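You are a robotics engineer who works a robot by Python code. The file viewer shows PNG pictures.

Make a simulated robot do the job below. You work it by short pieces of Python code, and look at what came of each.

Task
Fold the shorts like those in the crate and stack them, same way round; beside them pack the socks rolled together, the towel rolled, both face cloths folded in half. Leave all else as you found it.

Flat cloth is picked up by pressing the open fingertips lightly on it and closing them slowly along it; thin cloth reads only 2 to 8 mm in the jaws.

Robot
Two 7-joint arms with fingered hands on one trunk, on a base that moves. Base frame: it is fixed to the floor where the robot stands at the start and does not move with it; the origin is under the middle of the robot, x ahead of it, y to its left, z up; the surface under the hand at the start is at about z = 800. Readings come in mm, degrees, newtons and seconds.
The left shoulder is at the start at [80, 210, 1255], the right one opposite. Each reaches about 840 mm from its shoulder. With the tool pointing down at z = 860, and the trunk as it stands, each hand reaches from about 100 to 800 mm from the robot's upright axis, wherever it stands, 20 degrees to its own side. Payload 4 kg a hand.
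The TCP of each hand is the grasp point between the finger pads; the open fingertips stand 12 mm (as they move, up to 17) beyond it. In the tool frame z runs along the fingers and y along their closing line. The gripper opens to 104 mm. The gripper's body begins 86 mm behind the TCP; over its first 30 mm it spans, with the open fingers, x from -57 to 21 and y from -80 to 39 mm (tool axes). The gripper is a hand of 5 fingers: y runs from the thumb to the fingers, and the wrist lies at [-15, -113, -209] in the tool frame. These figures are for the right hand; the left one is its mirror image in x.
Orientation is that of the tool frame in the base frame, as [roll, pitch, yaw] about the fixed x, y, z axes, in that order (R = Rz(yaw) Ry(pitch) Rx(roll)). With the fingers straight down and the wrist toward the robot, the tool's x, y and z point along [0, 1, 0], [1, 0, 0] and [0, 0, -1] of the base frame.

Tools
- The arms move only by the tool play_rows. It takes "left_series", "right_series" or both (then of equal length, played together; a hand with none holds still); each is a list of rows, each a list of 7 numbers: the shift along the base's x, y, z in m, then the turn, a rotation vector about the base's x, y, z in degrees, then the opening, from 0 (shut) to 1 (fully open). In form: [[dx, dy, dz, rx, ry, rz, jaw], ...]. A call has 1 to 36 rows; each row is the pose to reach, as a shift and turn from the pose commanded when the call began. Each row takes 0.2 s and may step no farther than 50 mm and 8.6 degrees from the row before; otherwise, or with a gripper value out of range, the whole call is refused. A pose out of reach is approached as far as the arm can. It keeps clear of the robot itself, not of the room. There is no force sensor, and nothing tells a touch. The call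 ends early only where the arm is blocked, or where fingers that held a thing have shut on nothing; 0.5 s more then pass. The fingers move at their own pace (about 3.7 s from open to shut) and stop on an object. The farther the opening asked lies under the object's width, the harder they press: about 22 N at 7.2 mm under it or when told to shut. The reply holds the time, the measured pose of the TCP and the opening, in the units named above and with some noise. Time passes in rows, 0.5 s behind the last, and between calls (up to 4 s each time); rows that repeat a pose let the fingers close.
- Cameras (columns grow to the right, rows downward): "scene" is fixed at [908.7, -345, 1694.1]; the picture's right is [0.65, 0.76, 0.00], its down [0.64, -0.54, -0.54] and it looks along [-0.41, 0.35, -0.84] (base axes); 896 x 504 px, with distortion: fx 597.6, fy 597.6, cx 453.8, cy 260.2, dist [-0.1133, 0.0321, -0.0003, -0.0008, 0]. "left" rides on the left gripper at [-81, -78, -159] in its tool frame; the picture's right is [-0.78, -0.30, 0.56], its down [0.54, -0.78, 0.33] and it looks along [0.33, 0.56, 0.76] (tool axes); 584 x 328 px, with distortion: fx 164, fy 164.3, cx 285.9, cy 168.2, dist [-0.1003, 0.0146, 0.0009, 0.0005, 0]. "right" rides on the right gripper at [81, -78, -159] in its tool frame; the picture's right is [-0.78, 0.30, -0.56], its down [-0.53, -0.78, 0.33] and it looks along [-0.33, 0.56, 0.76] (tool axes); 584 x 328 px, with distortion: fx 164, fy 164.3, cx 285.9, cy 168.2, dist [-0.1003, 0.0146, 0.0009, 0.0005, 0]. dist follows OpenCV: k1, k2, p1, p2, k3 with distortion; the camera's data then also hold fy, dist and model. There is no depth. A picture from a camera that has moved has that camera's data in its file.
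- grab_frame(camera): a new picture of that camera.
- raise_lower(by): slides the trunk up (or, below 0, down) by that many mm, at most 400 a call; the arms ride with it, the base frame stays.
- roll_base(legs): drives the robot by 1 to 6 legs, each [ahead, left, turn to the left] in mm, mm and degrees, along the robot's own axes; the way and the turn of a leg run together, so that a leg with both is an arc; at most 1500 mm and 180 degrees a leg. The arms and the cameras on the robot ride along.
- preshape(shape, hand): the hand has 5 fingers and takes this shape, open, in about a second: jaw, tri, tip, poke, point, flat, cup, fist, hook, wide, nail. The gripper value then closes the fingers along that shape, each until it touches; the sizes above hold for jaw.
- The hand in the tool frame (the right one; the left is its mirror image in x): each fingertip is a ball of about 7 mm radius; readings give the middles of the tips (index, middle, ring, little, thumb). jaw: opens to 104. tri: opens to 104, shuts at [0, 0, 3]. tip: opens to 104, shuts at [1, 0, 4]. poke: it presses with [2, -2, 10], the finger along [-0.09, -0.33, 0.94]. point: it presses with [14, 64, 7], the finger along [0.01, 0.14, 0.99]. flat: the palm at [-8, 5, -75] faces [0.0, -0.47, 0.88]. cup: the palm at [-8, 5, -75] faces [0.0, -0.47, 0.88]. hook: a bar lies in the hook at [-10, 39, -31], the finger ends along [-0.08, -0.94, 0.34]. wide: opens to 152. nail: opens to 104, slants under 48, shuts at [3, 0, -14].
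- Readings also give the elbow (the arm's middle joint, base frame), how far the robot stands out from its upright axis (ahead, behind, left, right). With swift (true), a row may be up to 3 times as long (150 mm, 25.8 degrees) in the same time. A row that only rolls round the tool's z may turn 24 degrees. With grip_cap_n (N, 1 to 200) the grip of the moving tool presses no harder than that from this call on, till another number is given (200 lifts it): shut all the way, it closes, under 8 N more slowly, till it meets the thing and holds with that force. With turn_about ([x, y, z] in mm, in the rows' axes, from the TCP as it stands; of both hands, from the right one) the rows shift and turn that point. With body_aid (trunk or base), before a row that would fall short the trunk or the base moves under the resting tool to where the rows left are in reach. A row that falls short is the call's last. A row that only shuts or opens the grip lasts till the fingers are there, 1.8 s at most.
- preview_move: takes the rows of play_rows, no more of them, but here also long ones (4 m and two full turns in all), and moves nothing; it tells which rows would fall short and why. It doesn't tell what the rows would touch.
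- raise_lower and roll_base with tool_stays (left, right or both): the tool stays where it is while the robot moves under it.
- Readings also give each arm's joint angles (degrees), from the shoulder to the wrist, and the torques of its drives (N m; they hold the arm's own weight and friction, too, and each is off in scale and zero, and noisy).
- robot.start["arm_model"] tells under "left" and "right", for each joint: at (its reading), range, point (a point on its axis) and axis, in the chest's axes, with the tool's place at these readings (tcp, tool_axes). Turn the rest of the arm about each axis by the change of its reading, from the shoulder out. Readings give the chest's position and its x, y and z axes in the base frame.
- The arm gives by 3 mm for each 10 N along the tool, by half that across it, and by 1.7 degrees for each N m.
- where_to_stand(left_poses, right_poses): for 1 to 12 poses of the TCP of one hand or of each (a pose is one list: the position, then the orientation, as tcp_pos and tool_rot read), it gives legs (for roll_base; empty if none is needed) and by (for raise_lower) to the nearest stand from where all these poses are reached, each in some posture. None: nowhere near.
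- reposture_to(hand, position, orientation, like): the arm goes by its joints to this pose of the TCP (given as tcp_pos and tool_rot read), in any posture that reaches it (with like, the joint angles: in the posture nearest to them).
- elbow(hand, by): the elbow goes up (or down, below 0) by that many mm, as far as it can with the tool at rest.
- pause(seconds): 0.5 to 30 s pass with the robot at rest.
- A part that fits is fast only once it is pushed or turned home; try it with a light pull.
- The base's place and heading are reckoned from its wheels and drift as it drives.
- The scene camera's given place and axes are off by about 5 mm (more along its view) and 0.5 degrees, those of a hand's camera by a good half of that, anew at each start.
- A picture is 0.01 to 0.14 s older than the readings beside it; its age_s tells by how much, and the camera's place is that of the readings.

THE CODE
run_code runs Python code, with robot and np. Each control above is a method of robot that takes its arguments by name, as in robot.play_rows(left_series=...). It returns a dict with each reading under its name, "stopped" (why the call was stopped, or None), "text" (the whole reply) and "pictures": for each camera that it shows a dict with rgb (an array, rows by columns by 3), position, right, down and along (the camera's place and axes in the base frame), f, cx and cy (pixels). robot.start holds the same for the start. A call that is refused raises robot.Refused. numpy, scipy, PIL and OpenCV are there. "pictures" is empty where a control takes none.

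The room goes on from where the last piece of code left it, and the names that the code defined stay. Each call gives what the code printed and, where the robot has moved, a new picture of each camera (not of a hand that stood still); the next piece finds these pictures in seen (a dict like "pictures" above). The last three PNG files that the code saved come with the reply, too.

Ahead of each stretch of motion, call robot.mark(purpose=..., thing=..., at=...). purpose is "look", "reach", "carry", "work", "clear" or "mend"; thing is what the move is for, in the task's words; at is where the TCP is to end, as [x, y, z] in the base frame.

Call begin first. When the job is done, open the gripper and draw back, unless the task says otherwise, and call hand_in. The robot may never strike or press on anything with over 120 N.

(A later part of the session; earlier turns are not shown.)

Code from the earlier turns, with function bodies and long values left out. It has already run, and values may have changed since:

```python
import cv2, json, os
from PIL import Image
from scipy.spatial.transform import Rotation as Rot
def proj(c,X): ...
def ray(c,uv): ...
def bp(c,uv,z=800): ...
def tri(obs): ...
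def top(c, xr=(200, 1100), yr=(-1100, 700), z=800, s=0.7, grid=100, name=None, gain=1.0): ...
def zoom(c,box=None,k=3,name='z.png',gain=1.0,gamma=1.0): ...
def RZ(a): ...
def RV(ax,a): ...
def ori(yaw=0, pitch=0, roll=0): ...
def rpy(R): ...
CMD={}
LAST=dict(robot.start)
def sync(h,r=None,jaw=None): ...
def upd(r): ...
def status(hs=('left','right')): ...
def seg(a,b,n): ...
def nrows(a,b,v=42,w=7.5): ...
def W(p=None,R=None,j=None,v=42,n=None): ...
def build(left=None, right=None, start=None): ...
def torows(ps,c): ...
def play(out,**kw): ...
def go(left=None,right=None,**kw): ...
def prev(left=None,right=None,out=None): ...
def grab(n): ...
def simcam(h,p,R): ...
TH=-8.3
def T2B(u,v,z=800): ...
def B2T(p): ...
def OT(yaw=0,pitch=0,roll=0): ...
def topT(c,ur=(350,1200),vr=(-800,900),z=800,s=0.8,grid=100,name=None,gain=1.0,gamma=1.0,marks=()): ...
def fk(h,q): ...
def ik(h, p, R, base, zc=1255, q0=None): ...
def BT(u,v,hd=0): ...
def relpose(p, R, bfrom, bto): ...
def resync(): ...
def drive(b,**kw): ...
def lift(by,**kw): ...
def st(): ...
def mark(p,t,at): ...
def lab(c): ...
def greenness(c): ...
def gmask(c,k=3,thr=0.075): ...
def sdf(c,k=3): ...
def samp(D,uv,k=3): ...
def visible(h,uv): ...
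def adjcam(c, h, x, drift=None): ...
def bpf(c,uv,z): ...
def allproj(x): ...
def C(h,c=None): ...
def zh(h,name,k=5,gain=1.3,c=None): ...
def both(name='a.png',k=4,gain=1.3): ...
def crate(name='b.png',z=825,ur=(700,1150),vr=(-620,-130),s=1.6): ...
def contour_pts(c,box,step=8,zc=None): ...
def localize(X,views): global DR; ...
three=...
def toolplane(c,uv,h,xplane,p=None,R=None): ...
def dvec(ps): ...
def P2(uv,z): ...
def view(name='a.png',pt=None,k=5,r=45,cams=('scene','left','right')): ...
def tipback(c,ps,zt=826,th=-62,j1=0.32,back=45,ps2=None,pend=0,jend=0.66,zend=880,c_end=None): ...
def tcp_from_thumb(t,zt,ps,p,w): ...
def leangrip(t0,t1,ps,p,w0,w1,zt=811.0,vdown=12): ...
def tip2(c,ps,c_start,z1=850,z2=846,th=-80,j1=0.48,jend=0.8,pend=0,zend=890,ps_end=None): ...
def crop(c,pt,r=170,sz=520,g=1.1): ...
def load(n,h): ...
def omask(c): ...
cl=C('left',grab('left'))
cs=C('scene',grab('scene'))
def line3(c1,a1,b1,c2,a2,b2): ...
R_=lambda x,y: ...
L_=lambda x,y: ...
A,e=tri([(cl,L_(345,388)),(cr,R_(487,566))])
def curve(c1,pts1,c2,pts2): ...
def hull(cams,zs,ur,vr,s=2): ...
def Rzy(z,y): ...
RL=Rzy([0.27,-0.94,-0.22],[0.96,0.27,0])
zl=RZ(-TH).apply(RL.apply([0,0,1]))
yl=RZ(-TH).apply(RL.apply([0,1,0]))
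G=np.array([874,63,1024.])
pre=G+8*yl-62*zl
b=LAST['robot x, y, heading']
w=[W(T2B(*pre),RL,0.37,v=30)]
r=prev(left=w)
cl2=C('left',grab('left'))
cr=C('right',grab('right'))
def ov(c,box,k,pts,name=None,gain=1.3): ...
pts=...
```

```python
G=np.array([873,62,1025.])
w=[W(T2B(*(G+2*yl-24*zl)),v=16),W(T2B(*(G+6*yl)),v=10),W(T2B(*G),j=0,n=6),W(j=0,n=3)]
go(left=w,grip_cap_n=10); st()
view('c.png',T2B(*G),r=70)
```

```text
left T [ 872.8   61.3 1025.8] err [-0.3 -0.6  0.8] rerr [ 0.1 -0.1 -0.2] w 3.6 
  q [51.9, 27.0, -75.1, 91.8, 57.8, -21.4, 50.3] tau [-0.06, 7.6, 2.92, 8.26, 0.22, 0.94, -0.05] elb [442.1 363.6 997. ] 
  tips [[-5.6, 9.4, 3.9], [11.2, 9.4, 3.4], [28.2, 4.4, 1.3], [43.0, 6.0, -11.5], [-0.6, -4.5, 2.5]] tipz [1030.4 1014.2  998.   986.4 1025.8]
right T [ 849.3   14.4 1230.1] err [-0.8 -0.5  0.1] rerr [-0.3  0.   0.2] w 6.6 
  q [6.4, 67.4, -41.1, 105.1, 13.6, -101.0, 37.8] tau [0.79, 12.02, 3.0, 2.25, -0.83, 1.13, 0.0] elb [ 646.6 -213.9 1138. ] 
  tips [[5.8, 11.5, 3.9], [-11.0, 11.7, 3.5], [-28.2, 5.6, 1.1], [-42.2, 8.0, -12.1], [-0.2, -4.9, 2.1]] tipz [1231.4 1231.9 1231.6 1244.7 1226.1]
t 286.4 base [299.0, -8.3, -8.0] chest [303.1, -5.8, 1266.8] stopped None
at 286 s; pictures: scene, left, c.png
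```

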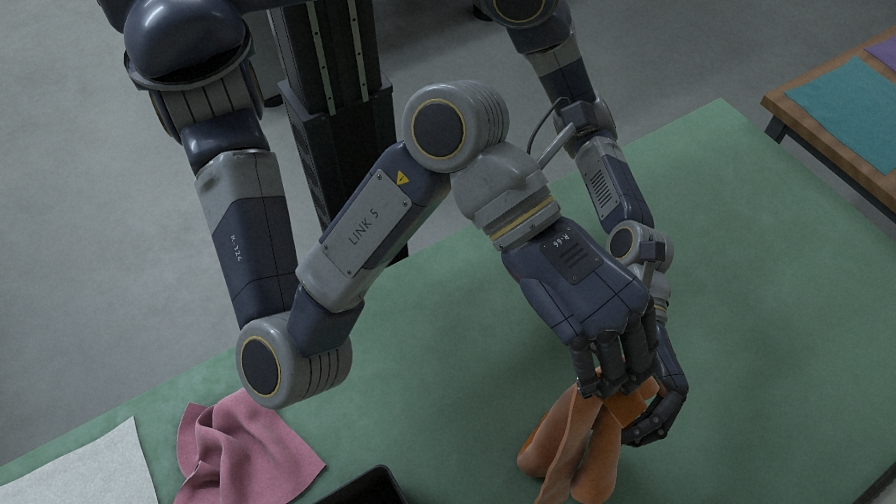

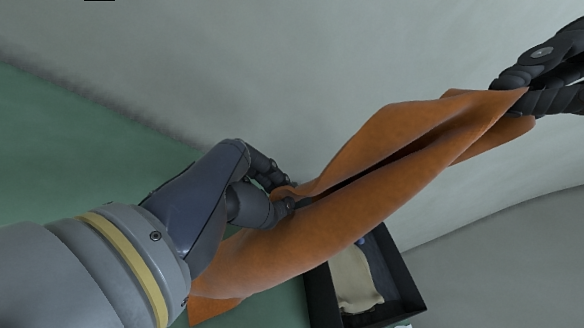

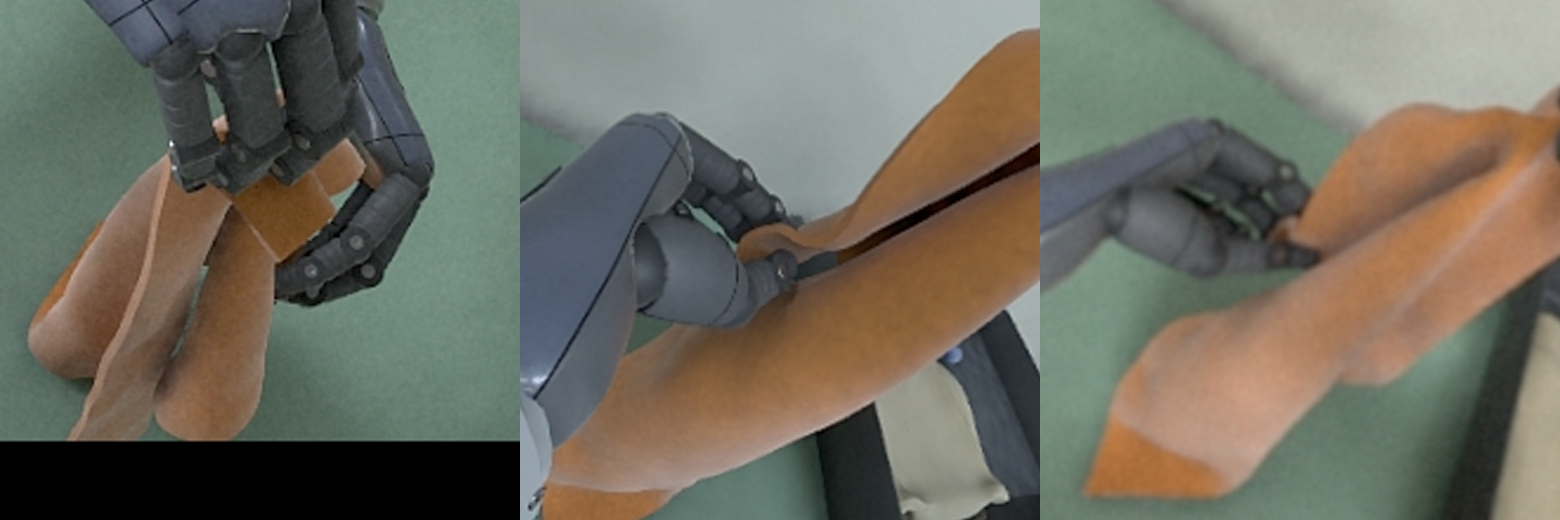

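```python
def RP(h,p,lean=5,yaw=3):
    s=1 if h=='right' else -1
    return RZ(TH)*Rot.from_euler('y',-p,degrees=True)*RZ(-TH)*OT(s*yaw,0,s*lean)
for h,x in (('right',81),('left',-81)):
    for p in (30,0,-70):
        print(h,p,np.round(RZ(-TH).apply(RP(h,p).apply([x,-78,-159]))),np.round(RZ(-TH).apply(RP(h,p).apply([0,0,1])),2))
b=LAST['robot x, y, heading']
for zc in (1267,1200):
  for (u,z,p) in [(990,1260,25),(560,830,30),(600,815,30),(600,835,-75),(680,815,30),(680,835,-75),(740,845,-70)]:
    print(zc,u,z,p,'R',ik('right',T2B(u,-15,z),RP('right',p),b,zc,[10,50,-45,80,10,-60,38])[:3],'L',ik('left',T2B(u,200,z),RP('left',p),b,zc,[30,50,-60,80,20,-60,38])[:3])
```

```text
right 30 [-153.   63.  103.] [ 0.49  0.09 -0.87]
right 0 [-81.  63. 165.] [-0.    0.09 -1.  ]
right -70 [128.  63. 133.] [-0.94  0.09 -0.34]
left 30 [-153.  -63.  103.] [ 0.49 -0.09 -0.87]
left 0 [-81. -63. 165.] [-0.   -0.09 -1.  ]
left -70 [128. -63. 133.] [-0.94 -0.09 -0.34]
1267 990 1260 25 R (array([ 10.,  81., -45.,  72.,  25., -77.,  36.]), 0.0, array([ 663.4, -237.8, 1206.5])) L (array([ 28.,  82., -48.,  76.,  40., -72.,  29.]), 0.0, array([ 628. ,  397.3, 1212.6]))
1267 560 830 30 R (array([-50., -36., -20., 104., -86., -59., 103.]), 0.0, array([ 258.3, -324.9, 1035.5])) L (array([ -4., -57.,  -2., 109.,  -4.,  15.,   5.]), 0.0, array([ 111.4,  263.8, 1121.2]))
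1267 600 815 30 R (array([-44., -32., -15., 101., -85., -50., 101.]), 0.0, array([ 253.8, -302.4, 1024.6])) L (array([ -4., -48.,  -1., 106.,  -8.,  10.,  10.]), 0.0, array([ 136.8,  261.7, 1082.6]))
1267 600 835 -75 R (array([ 21.,  55., -97.,  62.,  93., -91.,  46.]), 0.0, array([ 599.7, -279.8, 1096.7])) L (array([  38.,   59., -106.,   66.,   93.,  -93.,   35.]), 0.0, array([ 565.9,  422.5, 1117.3]))
1267 680 815 30 R (array([-23., -25., -15.,  98., -78., -31.,  86.]), 0.0, array([ 247.3, -233.8, 1002.3])) L (array([ -9., -33.,   2., 102.,  -5.,  -2.,   9.]), 0.0, array([ 194.4,  272.2, 1027.1]))
1267 680 835 -75 R (array([  6.,  58., -85.,  35.,  91., -97.,  32.]), 0.0, array([ 625.3, -219.7, 1105.8])) L (array([ 22.,  60., -95.,  41.,  92., -98.,  23.]), 0.0, array([ 606.9,  364.6, 1118.5]))
1267 740 845 -70 R (array([ -4.,  61., -65.,  16.,  76., -98.,  21.]), 0.0, array([ 636.4, -170.3, 1117.2])) L (array([ 12.,  62., -82.,  24.,  84., -99.,  14.]), 0.0, array([ 627.7,  323.4, 1125.6]))
1200 990 1260 25 R (array([  5.,  89., -36.,  65.,  24., -82.,  30.]), 0.0, array([ 673.5, -210.6, 1177.8])) L (array([ 23.,  90., -41.,  69.,  41., -77.,  25.]), 0.0, array([ 643.9,  377.6, 1185.2]))
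1200 560 830 30 R (array([-50., -39., -22., 118., -82., -62.,  91.]), 0.0, array([ 252. , -333.7,  977.9])) L (array([  28.,   60., -147.,  131.,   -9., -115.,  124.]), 73.1, array([ 606.1,  382.7, 1066.6]))
1200 600 815 30 R (array([-43., -36., -17., 115., -78., -52.,  87.]), 0.0, array([ 240.9, -307.7,  967.4])) L (array([  47.,   59., -147.,  127.,  -20.,  -97.,  110.]), 64.1, array([ 546. ,  450.2, 1061.7]))
1200 600 835 -75 R (array([  24.,   65., -101.,   72.,  102.,  -92.,   53.]), 0.0, array([ 618.4, -300.6, 1075.7])) L (array([  40.,   70., -108.,   76.,  103.,  -94.,   41.]), 0.0, array([ 577.7,  443.9, 1101.3]))
1200 680 815 30 R (array([  52.,   43., -142.,  111.,  -43.,  -81.,  104.]), 0.0, array([ 500.9, -349.4,  990.7])) L (array([ -6., -36.,   1., 116.,   5., -13.,  -2.]), 0.0, array([181.9, 265.9, 969.3]))
1200 680 835 -75 R (array([ 12.,  67., -93.,  48., 102., -99.,  40.]), 0.0, array([ 641.3, -251.5, 1082.3])) L (array([  27.,   70., -101.,   53.,  103., -100.,   30.]), 0.0, array([ 615.6,  394.4, 1100. ]))
1200 740 845 -70 R (array([   5.,   69.,  -85.,   33.,   96., -101.,   31.]), 0.0, array([ 653.4, -215.9, 1092.5])) L (array([  19.,   71.,  -94.,   39.,   98., -102.,   23.]), 0.0, array([ 635.1,  361. , 1105.6]))
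at 286 s; pictures: none, as the robot has not moved
```

```python
from scipy.spatial.transform import Slerp
pr0=B2T(CMD['right'][0]); pl0=B2T(CMD['left'][0]); r0=pl0-pr0; r1=np.array([0,212.,0]); pr1=np.array([1000,-15,1275.])
sl=Slerp([0,1],Rot.concatenate([CMD['left'][1],RP('left',22)])); sr=Slerp([0,1],Rot.concatenate([CMD['right'][1],RP('right',22)]))
an=np.arccos(r0@r1/np.linalg.norm(r0)/np.linalg.norm(r1)); N=14; wl=[];wr=[]
for i in range(1,N+1):
    t=i/N; s=0.5*t+0.5*(3*t*t-2*t**3); rr=(np.sin((1-s)*an)*r0+np.sin(s*an)*r1)/np.sin(an); p=pr0+(pr1-pr0)*s
    wl.append(W(T2B(*(p+rr)),sl(s),v=48)); wr.append(W(T2B(*p),sr(s),v=48))
r=prev(wl,wr)
if 'every row is in reach' in r['text']:
    mark('work','towel (spread between both hands)',T2B(*pr1))
    go(wl,wr); st()
```

```text
14 rows: every row is in reach
left fingertips at the last pose, as now bent (base frame): [[1026.0, 42.0, 1276.0], [1029.0, 58.0, 1276.0], [1027.0, 76.0, 1276.0], [1028.0, 92.0, 1287.0], [1015.0, 50.0, 1272.0]]
right fingertips at the last pose, as now bent (base frame): [[1000.0, -155.0, 1276.0], [999.0, -171.0, 1275.0], [991.0, -188.0, 1275.0], [987.0, -203.0, 1287.0], [982.0, -159.0, 1272.0]]
left T [1000.5  195.6 1275.7] err [ 0.3 -1.5  0.7] rerr [ 0.2 -0.  -0. ] w 2.6 
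  q [31.7, 96.8, -64.2, 70.6, 56.8, -65.4, 36.5] tau [0.27, 17.28, 5.24, 0.96, -0.7, 0.9, 0.01] elb [ 620.7  421.  1294. ] 
  tips [[-6.9, 9.0, 4.1], [11.6, 8.1, 2.9], [27.7, 4.1, -0.3], [43.0, 6.0, -11.5], [-0.6, -4.5, 2.5]] tipz [1275.7 1275.4 1275.9 1286.1 1271.7]
right T [ 999.6  -15.6 1275.2] err [-0.5 -0.5  0.2] rerr [-0.3 -0.3  0.2] w 6.6 
  q [4.4, 81.8, -34.1, 67.2, 20.8, -81.5, 28.5] tau [0.94, 14.92, 2.67, 3.99, -0.61, 1.26, 0.03] elb [ 670.8 -205.3 1208. ] 
  tips [[5.8, 11.5, 3.9], [-11.0, 11.7, 3.5], [-28.2, 5.6, 1.1], [-42.2, 8.0, -12.1], [-0.2, -4.9, 2.1]] tipz [1276.3 1275.8 1274.7 1287.1 1271.4]
t 289.8 base [299.0, -8.3, -8.0] chest [304.5, -6.1, 1266.5] stopped None
at 290 s; pictures: scene, right, left
```

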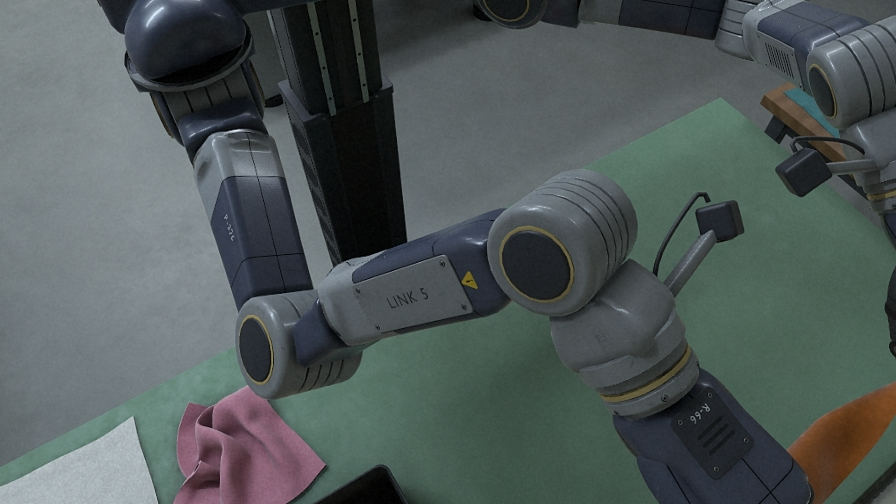

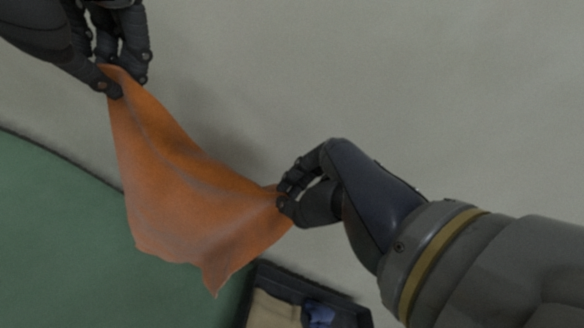

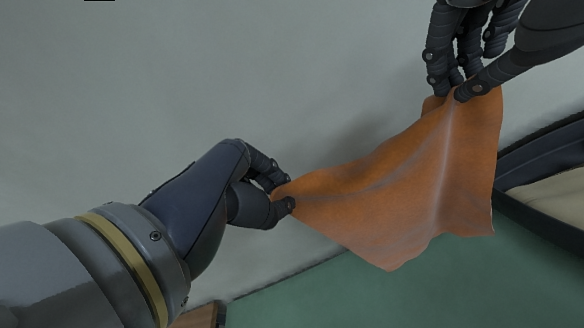

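```python
cl=C('left',grab('left')); cr=C('right',grab('right'))
zoom(cl,(260,60,520,290),k=5,name='a.png',gain=1.2,gamma=0.85)
zoom(cr,(80,50,320,310),k=5,name='b.png',gain=1.4,gamma=0.85)
for a,b in [((390,271),(136,247)),((494,234),(216,298))]:
    X,e=tri([(cl,a),(cr,b)]); print(B2T(X),e)
curve(cl,[(275,187),(290,181),(310,172),(330,167),(350,162),(372,152),(390,138),(410,126),(420,116)],cr,[(103,64),(120,66),(135,80),(160,102),(185,132),(210,157),(235,172),(262,186),(277,184)])
```

```text
[1005.9  153.1  882.1] [1.4, 1.4]
[973.4 -71.  917.7] [2.3, 2.3]
[1012.5  200.9 1292.3] [0.0, 0.0]
[ 978.8  171.2 1312.7] [0.0, 0.0]
[1045.4  163.1 1257.6] [0.0, 0.0]
[1047.1  136.8 1244.5] [0.0, 0.0]
[1068.8  106.8 1212.9] [0.0, 0.0]
[1027.5   82.8 1246. ] [1.0, 1.0]
[ 991.    73.4 1281.6] [0.1, 0.1]
[ 967.2   67.5 1303.2] [0.5, 0.5]
[ 954.7   67.2 1316.7] [0.0, 0.0]
at 295 s; pictures: a.png, b.png
```

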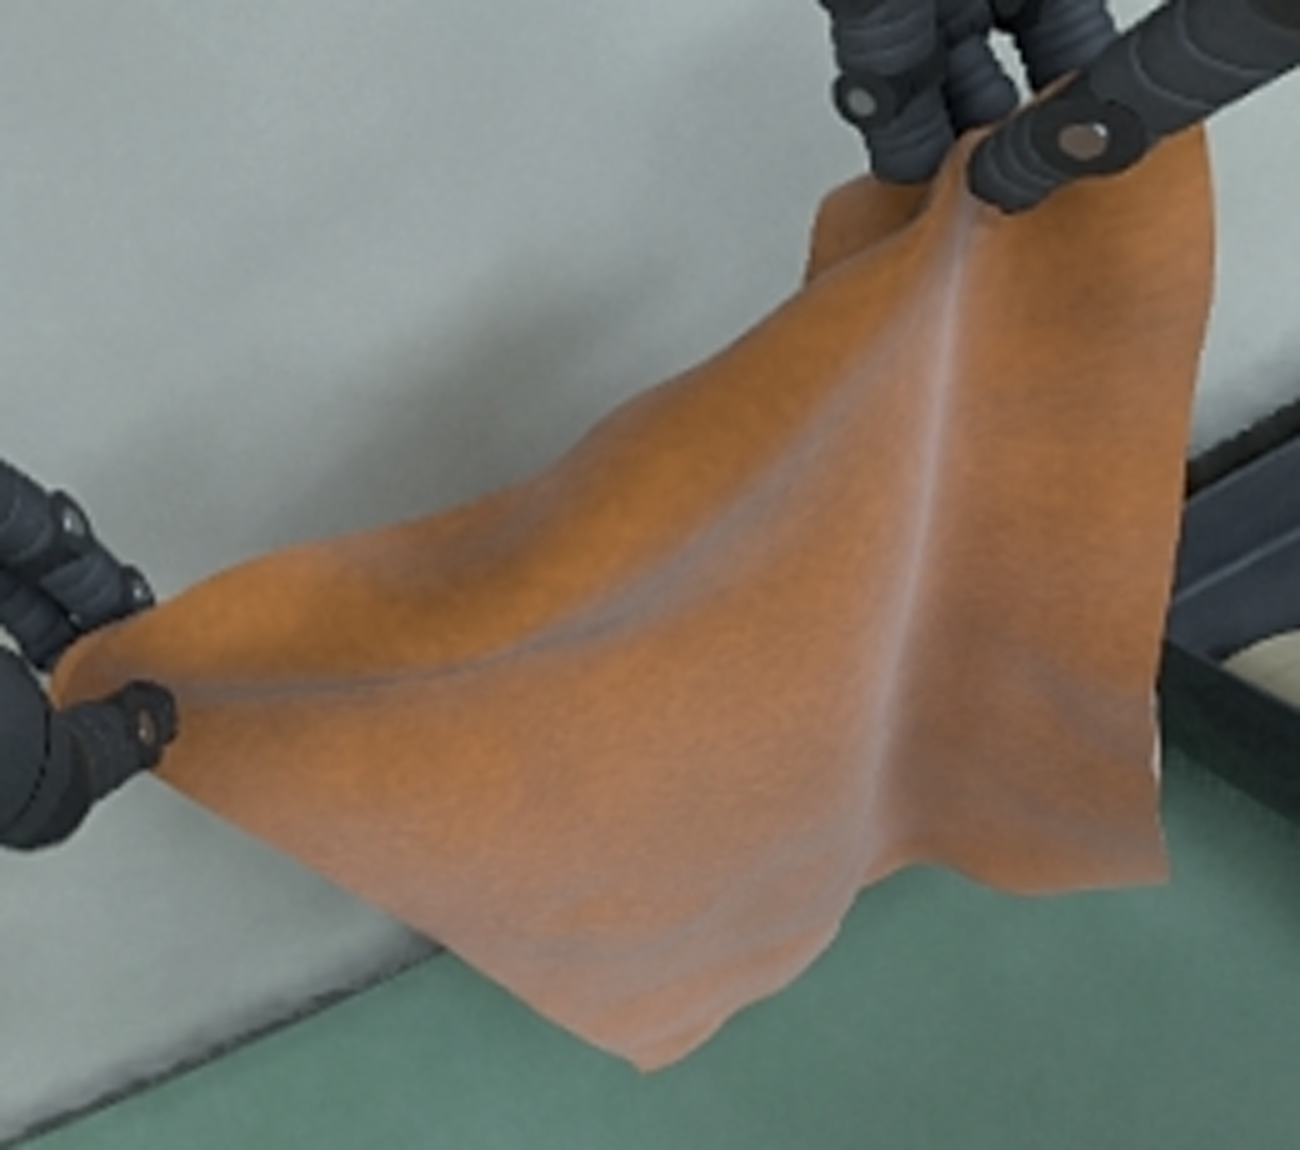

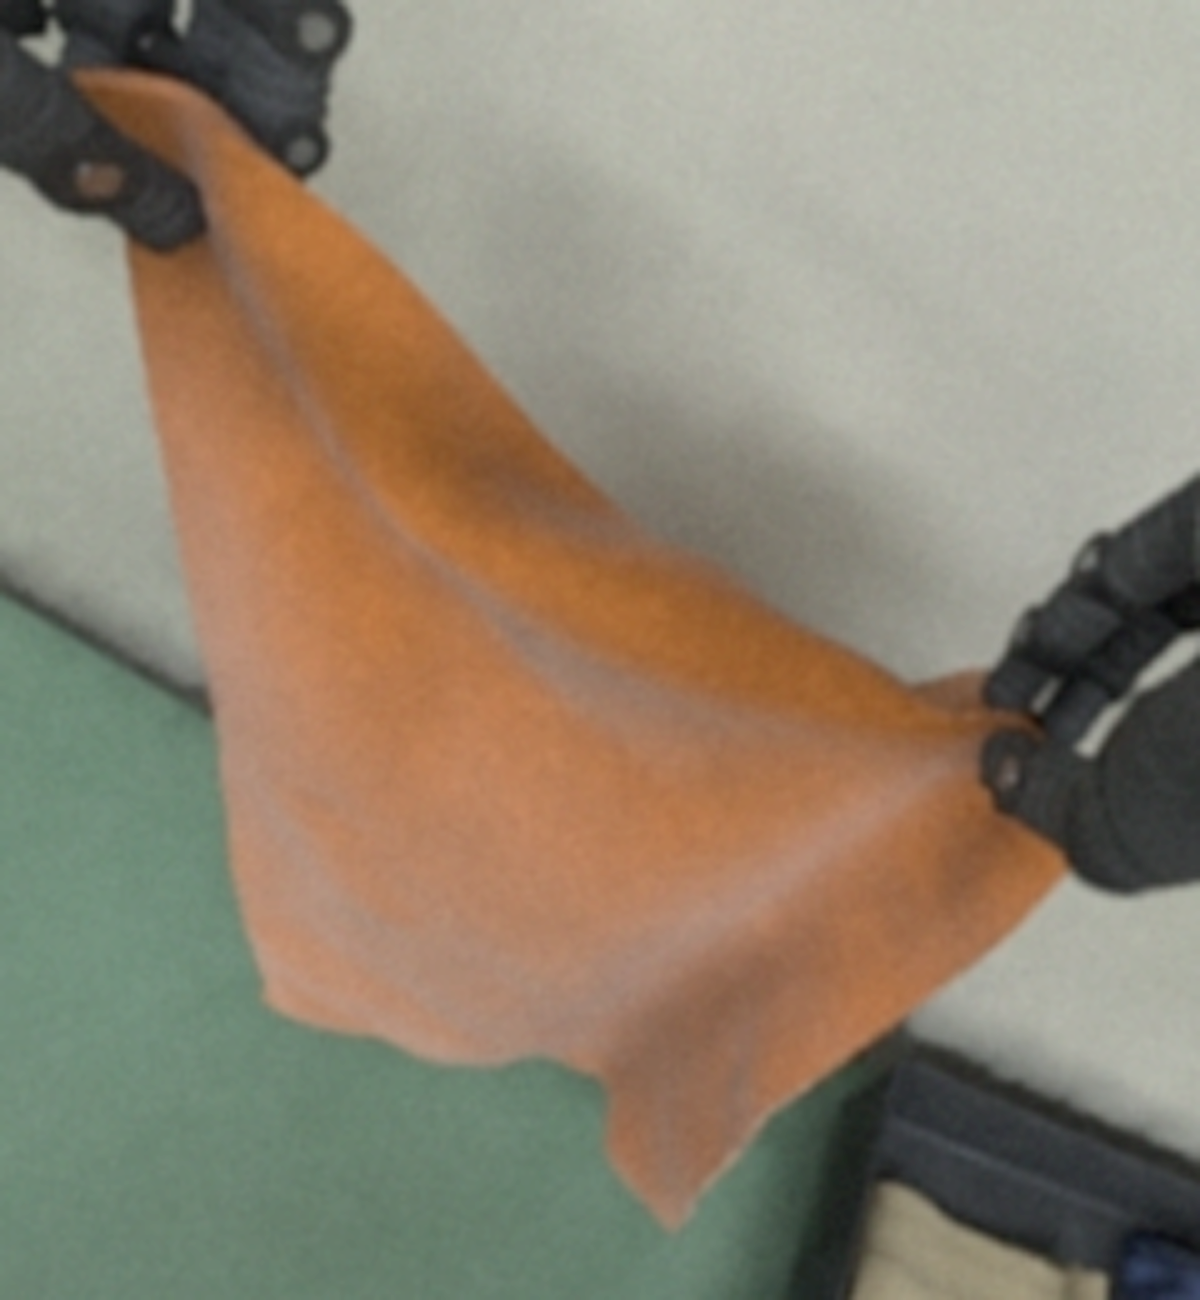

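```python
vl,vr=186,-42
wl=[W(T2B(1068,vl,1208),RP('left',22),v=30),W(T2B(1012,vl,1172),v=26),W(T2B(860,vl,1030),RP('left',22),v=36),W(T2B(705,vl,880),RP('left',20),v=36),W(T2B(665,vl,842),v=26),W(T2B(640,vl,826),RP('left',18),v=16)]
wr=[W(T2B(1068,vr,1178),RP('right',22),v=30),W(T2B(1014,vr,1143),v=26),W(T2B(870,vr,1008),RP('right',22),v=36),W(T2B(724,vr,868),RP('right',20),v=36),W(T2B(690,vr,836),v=26),W(T2B(668,vr,824),RP('right',18),v=16)]
r=prev(wl,wr)
if 'every row is in reach' in r['text']:
    mark('work','towel (lay it out flat)',T2B(668,vr,824))
    go(wl,wr); st()
    three((560,1120),(-150,300),z=804,s=1.25,name='a.png')
```

```text
25 rows: every row is in reach
left fingertips at the last pose, as now bent (base frame): [[668.0, 82.0, 826.0], [670.0, 100.0, 826.0], [670.0, 117.0, 826.0], [671.0, 133.0, 837.0], [656.0, 91.0, 823.0]]
right fingertips at the last pose, as now bent (base frame): [[667.0, -133.0, 825.0], [666.0, -150.0, 823.0], [658.0, -167.0, 823.0], [655.0, -181.0, 835.0], [650.0, -138.0, 822.0]]
left T [639.5 184.7 827.1] err [-0.6 -1.3  1.1] rerr [ 0.1 -0.3  0. ] w 2.6 
  q [11.3, -39.6, -9.9, 113.9, 14.8, -21.1, -20.7] tau [-0.09, -1.34, -0.36, 8.97, 0.07, 0.91, -0.02] elb [ 173.5  210.2 1048. ] 
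  tips [[-6.9, 9.0, 4.1], [11.6, 8.1, 2.9], [27.7, 4.1, -0.3], [43.0, 6.0, -11.5], [-0.6, -4.5, 2.5]] tipz [826.5 826.1 826.9 837.1 823.4]
right T [666.2 -42.7 825.3] err [-1.8 -0.4  1.3] rerr [0.1 0.1 0. ] w 6.6 
  q [22.8, -35.6, -29.9, 109.0, -15.5, -22.7, 2.6] tau [1.09, -1.48, -1.76, 6.76, -0.05, 1.19, -0.02] elb [ 199.9 -109.3 1033. ] 
  tips [[6.3, 10.4, 4.1], [-11.0, 11.7, 3.5], [-28.2, 5.6, 1.1], [-42.2, 8.0, -12.1], [-0.2, -4.9, 2.1]] tipz [825.  824.8 824.1 836.4 821.8]
t 303.6 base [299.0, -8.3, -8.0] chest [300.1, -5.5, 1266.8] stopped None
at 304 s; pictures: scene, right, left, a.png
```

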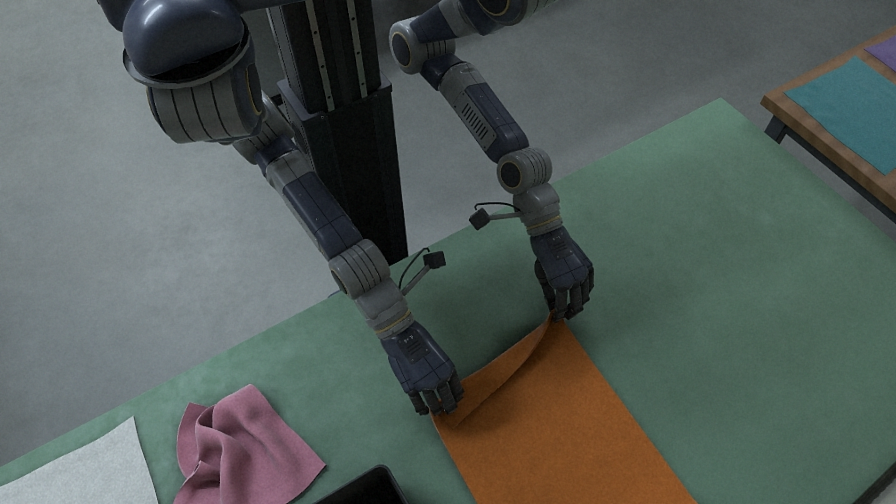

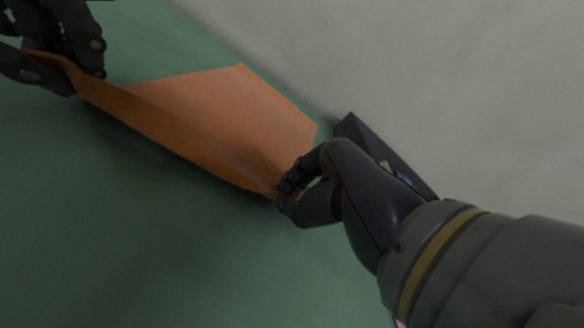

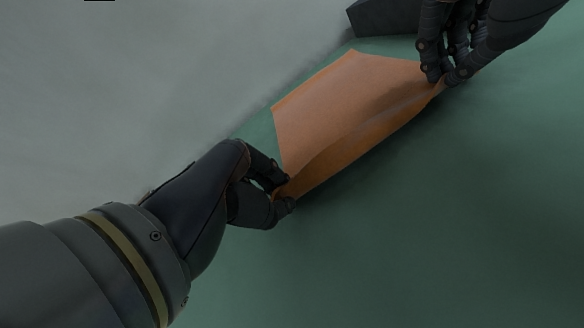

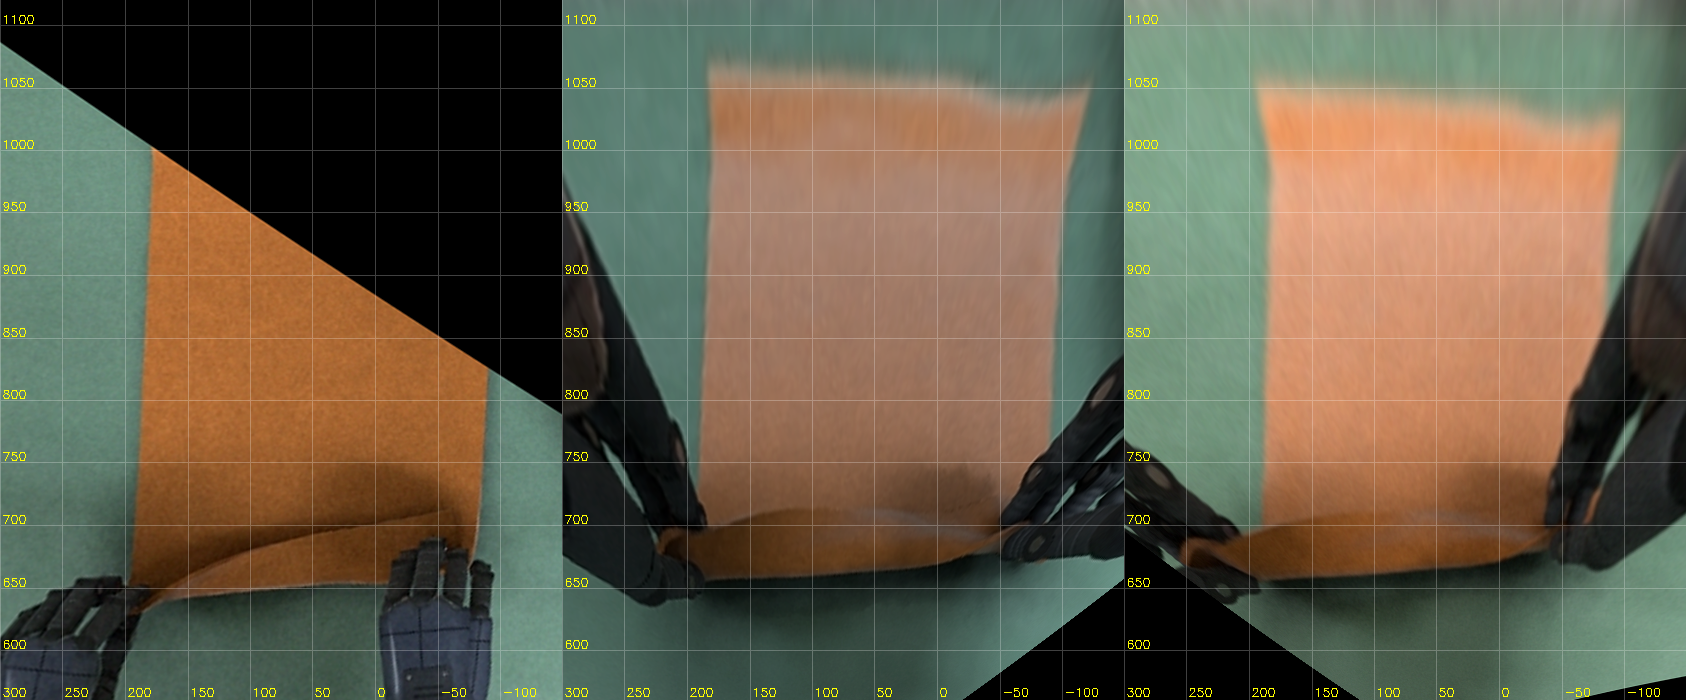

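```python
wl=[W(T2B(656,185,845),RP('left',-8),v=14),W(T2B(686,182,847),RP('left',-35),v=14),W(T2B(708,180,835),RP('left',-58),v=12),
    W(T2B(712,180,838),j=0.2,n=4),W(T2B(745,178,838),j=0.26,v=14),W(T2B(738,172,872),RP('left',-35),j=0.34,v=16),W(T2B(680,162,866),RP('left',25),j=0.42,v=16)]
r=prev(wl)
if 'every row is in reach' in r['text']:
    mark('work','towel (first turn of the roll)',T2B(708,180,835))
    go(wl); st()
    three((580,820),(-130,260),z=810,s=1.5,name='a.png')
    cs=C('scene',grab('scene')); zoom(cs,(390,260,640,460),k=6,name='b.png',gain=1.4,gamma=0.85)
    both('c.png')
```

```text
31 rows: every row is in reach
left fingertips at the last pose, as now bent (base frame): [[704.0, 52.0, 867.0], [707.0, 70.0, 867.0], [706.0, 88.0, 867.0], [706.0, 104.0, 878.0], [692.0, 62.0, 863.0]]
left T [678.9 161.4 866.7] err [-1.2 -0.4  0.7] rerr [ 0.1 -0.1 -0.1] w 42.9 
  q [15.7, -36.0, -18.5, 115.3, 4.2, -19.4, -13.4] tau [-0.12, -1.33, -1.0, 9.56, 0.13, 1.01, 0.02] elb [ 189.9  201.5 1035. ] 
  tips [[-6.4, 29.5, 3.8], [10.3, 29.7, 4.3], [28.1, 29.4, 1.1], [42.9, 31.3, -12.0], [-0.1, -29.1, 3.2]] tipz [876.1 874.8 876.6 888.5 851.5]
right T [666.1 -42.7 825.4] err [-1.9 -0.4  1.4] rerr [0.1 0.1 0. ] w 6.6 
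  q [22.7, -35.6, -29.9, 109.1, -15.5, -22.8, 2.6] tau [1.01, -2.08, -2.26, 6.67, -0.02, 1.24, 0.0] elb [ 199.9 -109.3 1033. ] 
  tips [[6.3, 10.4, 4.1], [-11.0, 11.7, 3.5], [-28.2, 5.6, 1.1], [-42.2, 8.0, -12.1], [-0.2, -4.9, 2.1]] tipz [825.1 824.9 824.2 836.5 821.9]
t 310.2 base [299.0, -8.3, -8.0] chest [299.9, -5.3, 1266.3] stopped None
at 310 s; pictures: scene, left, a.png, b.png, c.png
```

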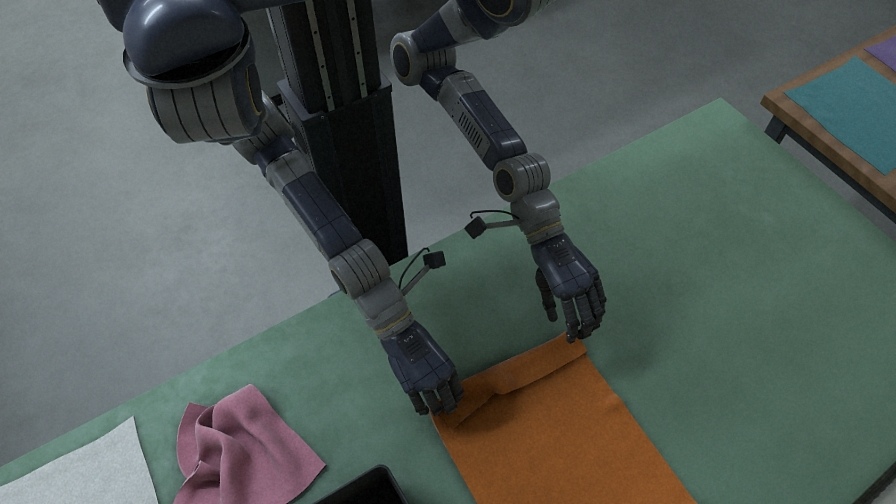

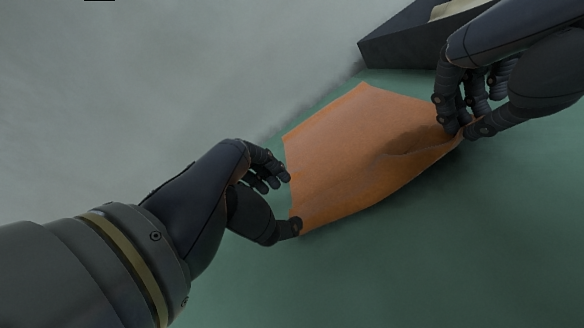

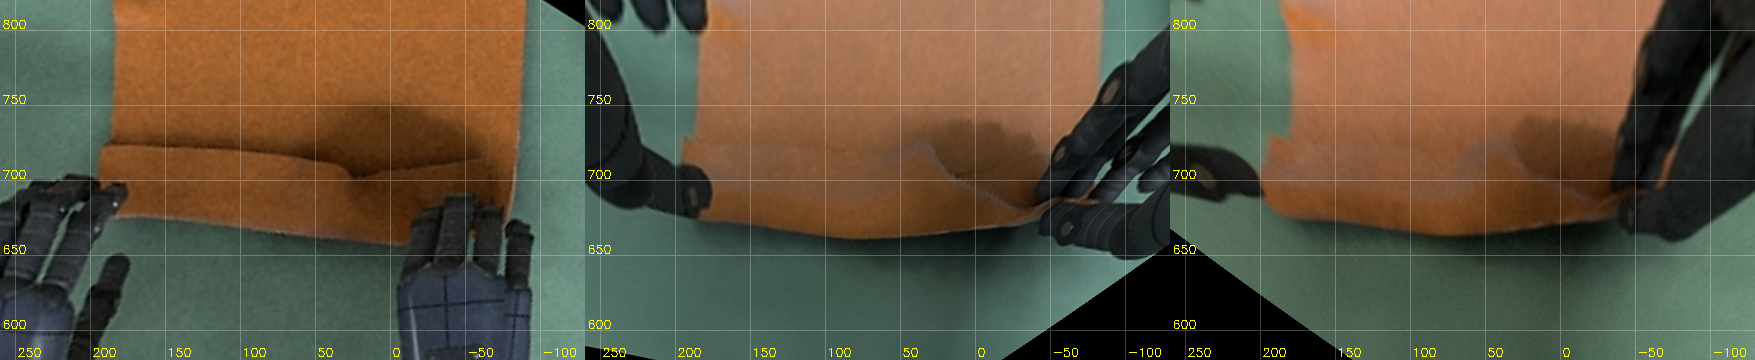

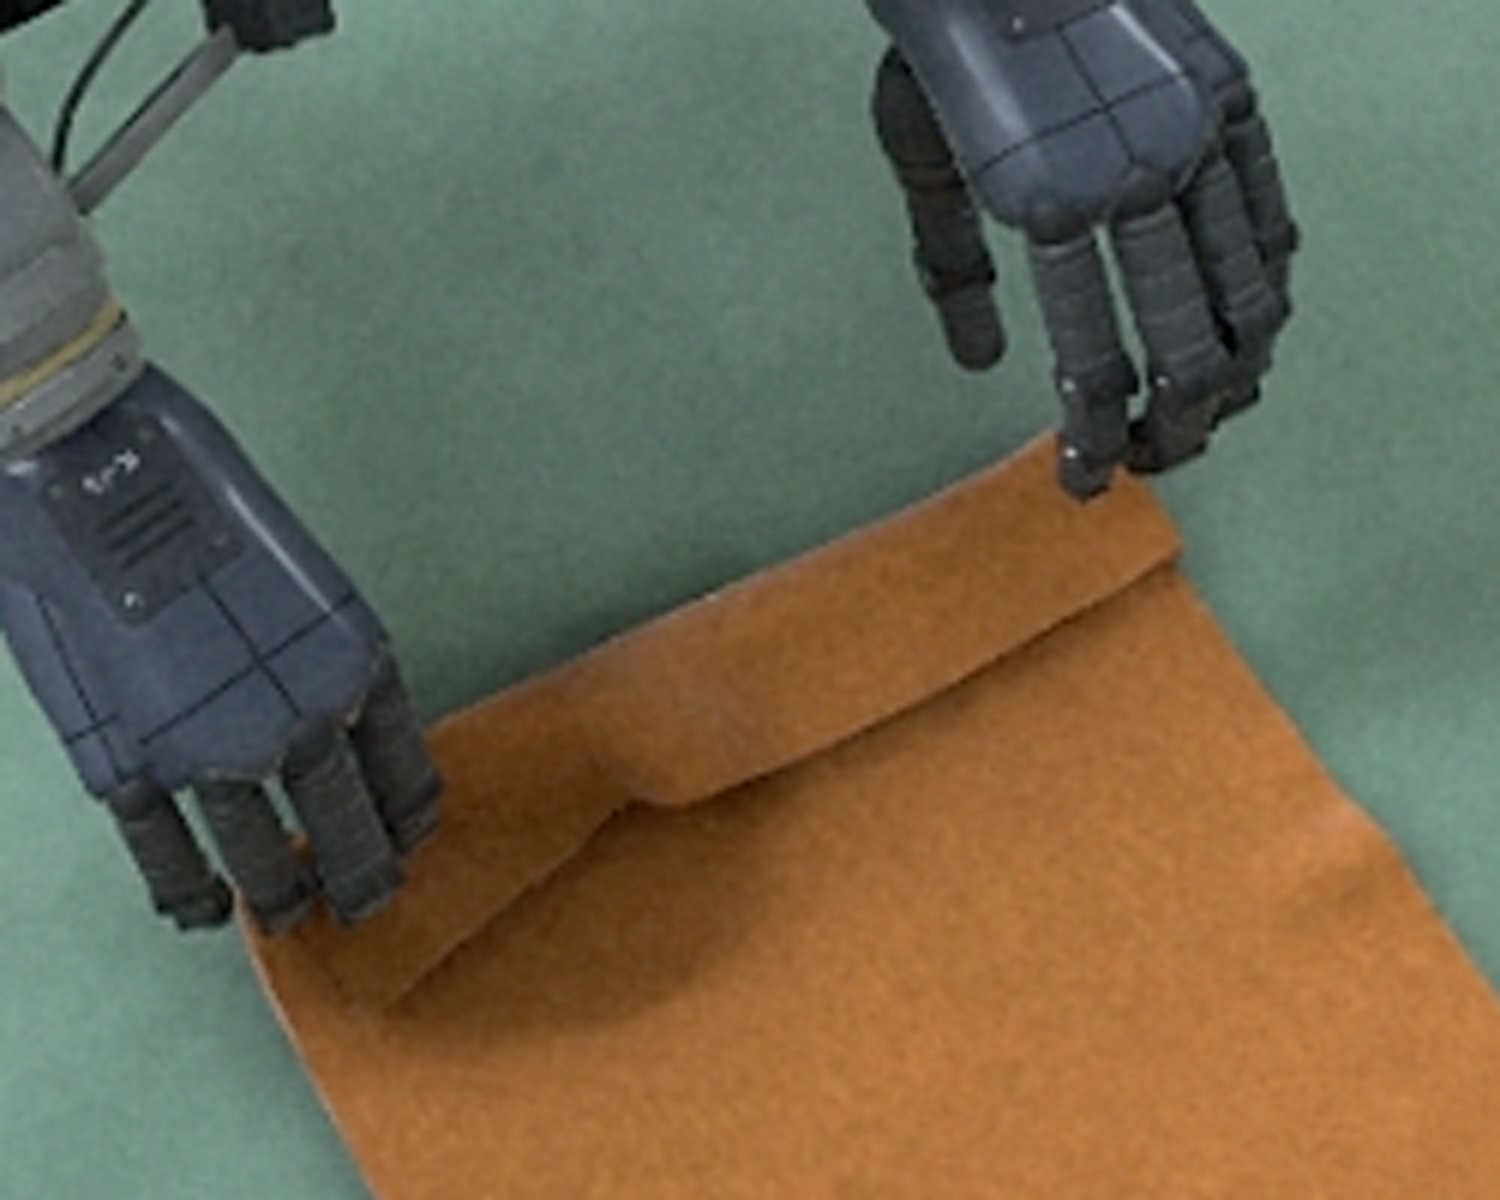

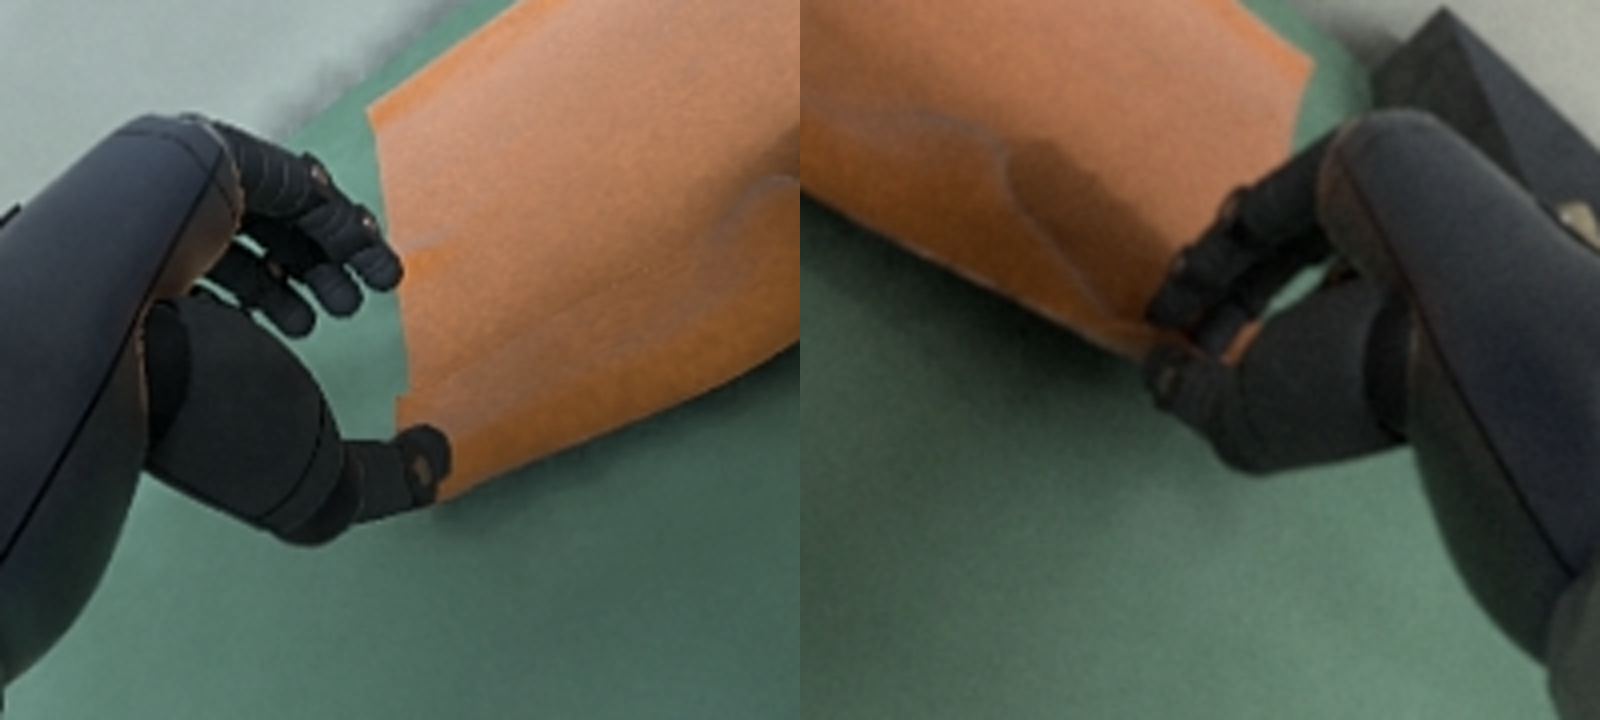

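```python
def TF(h,th,fi,v,n=None,sp=42,ax=0.0):
    # thumb centre (u,z), finger centre (u,z) -> waypoint
    th=np.array(th,float); fi=np.array(fi,float); d=fi-th; L=np.linalg.norm(d); p=np.degrees(np.arctan2(d[1],d[0])); w=max(L-15.5,0)
    R=RZ(ax)*RP(h,p); m=(th+fi)/2
    return W(T2B(m[0],v,m[1])-R.apply([0,0,3.4]),R,w/104,v=sp,n=n)
wl=[TF('left',(664,826),(707,838),161,sp=14),TF('left',(665,808.7),(706,816),161,sp=7),TF('left',(679,809.5),(705,815.5),161,n=4),TF('left',(685,815),(704,817),161,n=2),W(j=0,n=4)]
mark('work','towel (roll it up)',wl[3]['p'])
go(wl,grip_cap_n=10); st()
cs=C('scene',grab('scene')); zoom(cs,(390,260,640,460),k=6,name='b.png',gain=1.4,gamma=0.85)
view('c.png',T2B(695,161,815),r=50)
```

```text
left T [694.2 160.  820.5] err [-0.2 -1.3  1.1] rerr [-0.1  0.  -0.1] w 9.2 
  q [28.8, -21.5, -30.8, 109.0, -2.8, -47.7, -4.8] tau [-0.3, 0.86, -0.99, 8.71, 0.09, 0.72, 0.0] elb [261.5 195.8 994. ] 
  tips [[-6.5, 9.4, 2.3], [11.1, 9.3, 3.1], [28.2, 7.4, -0.5], [42.8, 10.0, -11.9], [-1.1, -6.3, 0.3]] tipz [819.7 817.5 819.4 829.8 819.6]
right T [666.6 -42.8 825.2] err [-1.5 -0.6  1.2] rerr [0.1 0.1 0. ] w 6.6 
  q [22.8, -35.6, -29.9, 109.1, -15.5, -22.8, 2.6] tau [0.85, -1.76, -2.09, 6.71, 0.04, 1.16, -0.02] elb [ 199.9 -109.3 1033. ] 
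  tips [[6.3, 10.4, 4.1], [-11.0, 11.7, 3.5], [-28.2, 5.6, 1.1], [-42.2, 8.0, -12.1], [-0.2, -4.9, 2.1]] tipz [824.9 824.7 824.  836.3 821.7]
t 314.2 base [299.0, -8.3, -8.0] chest [300.5, -5.7, 1266.5] stopped None
at 314 s; pictures: scene, left, b.png, c.png
```

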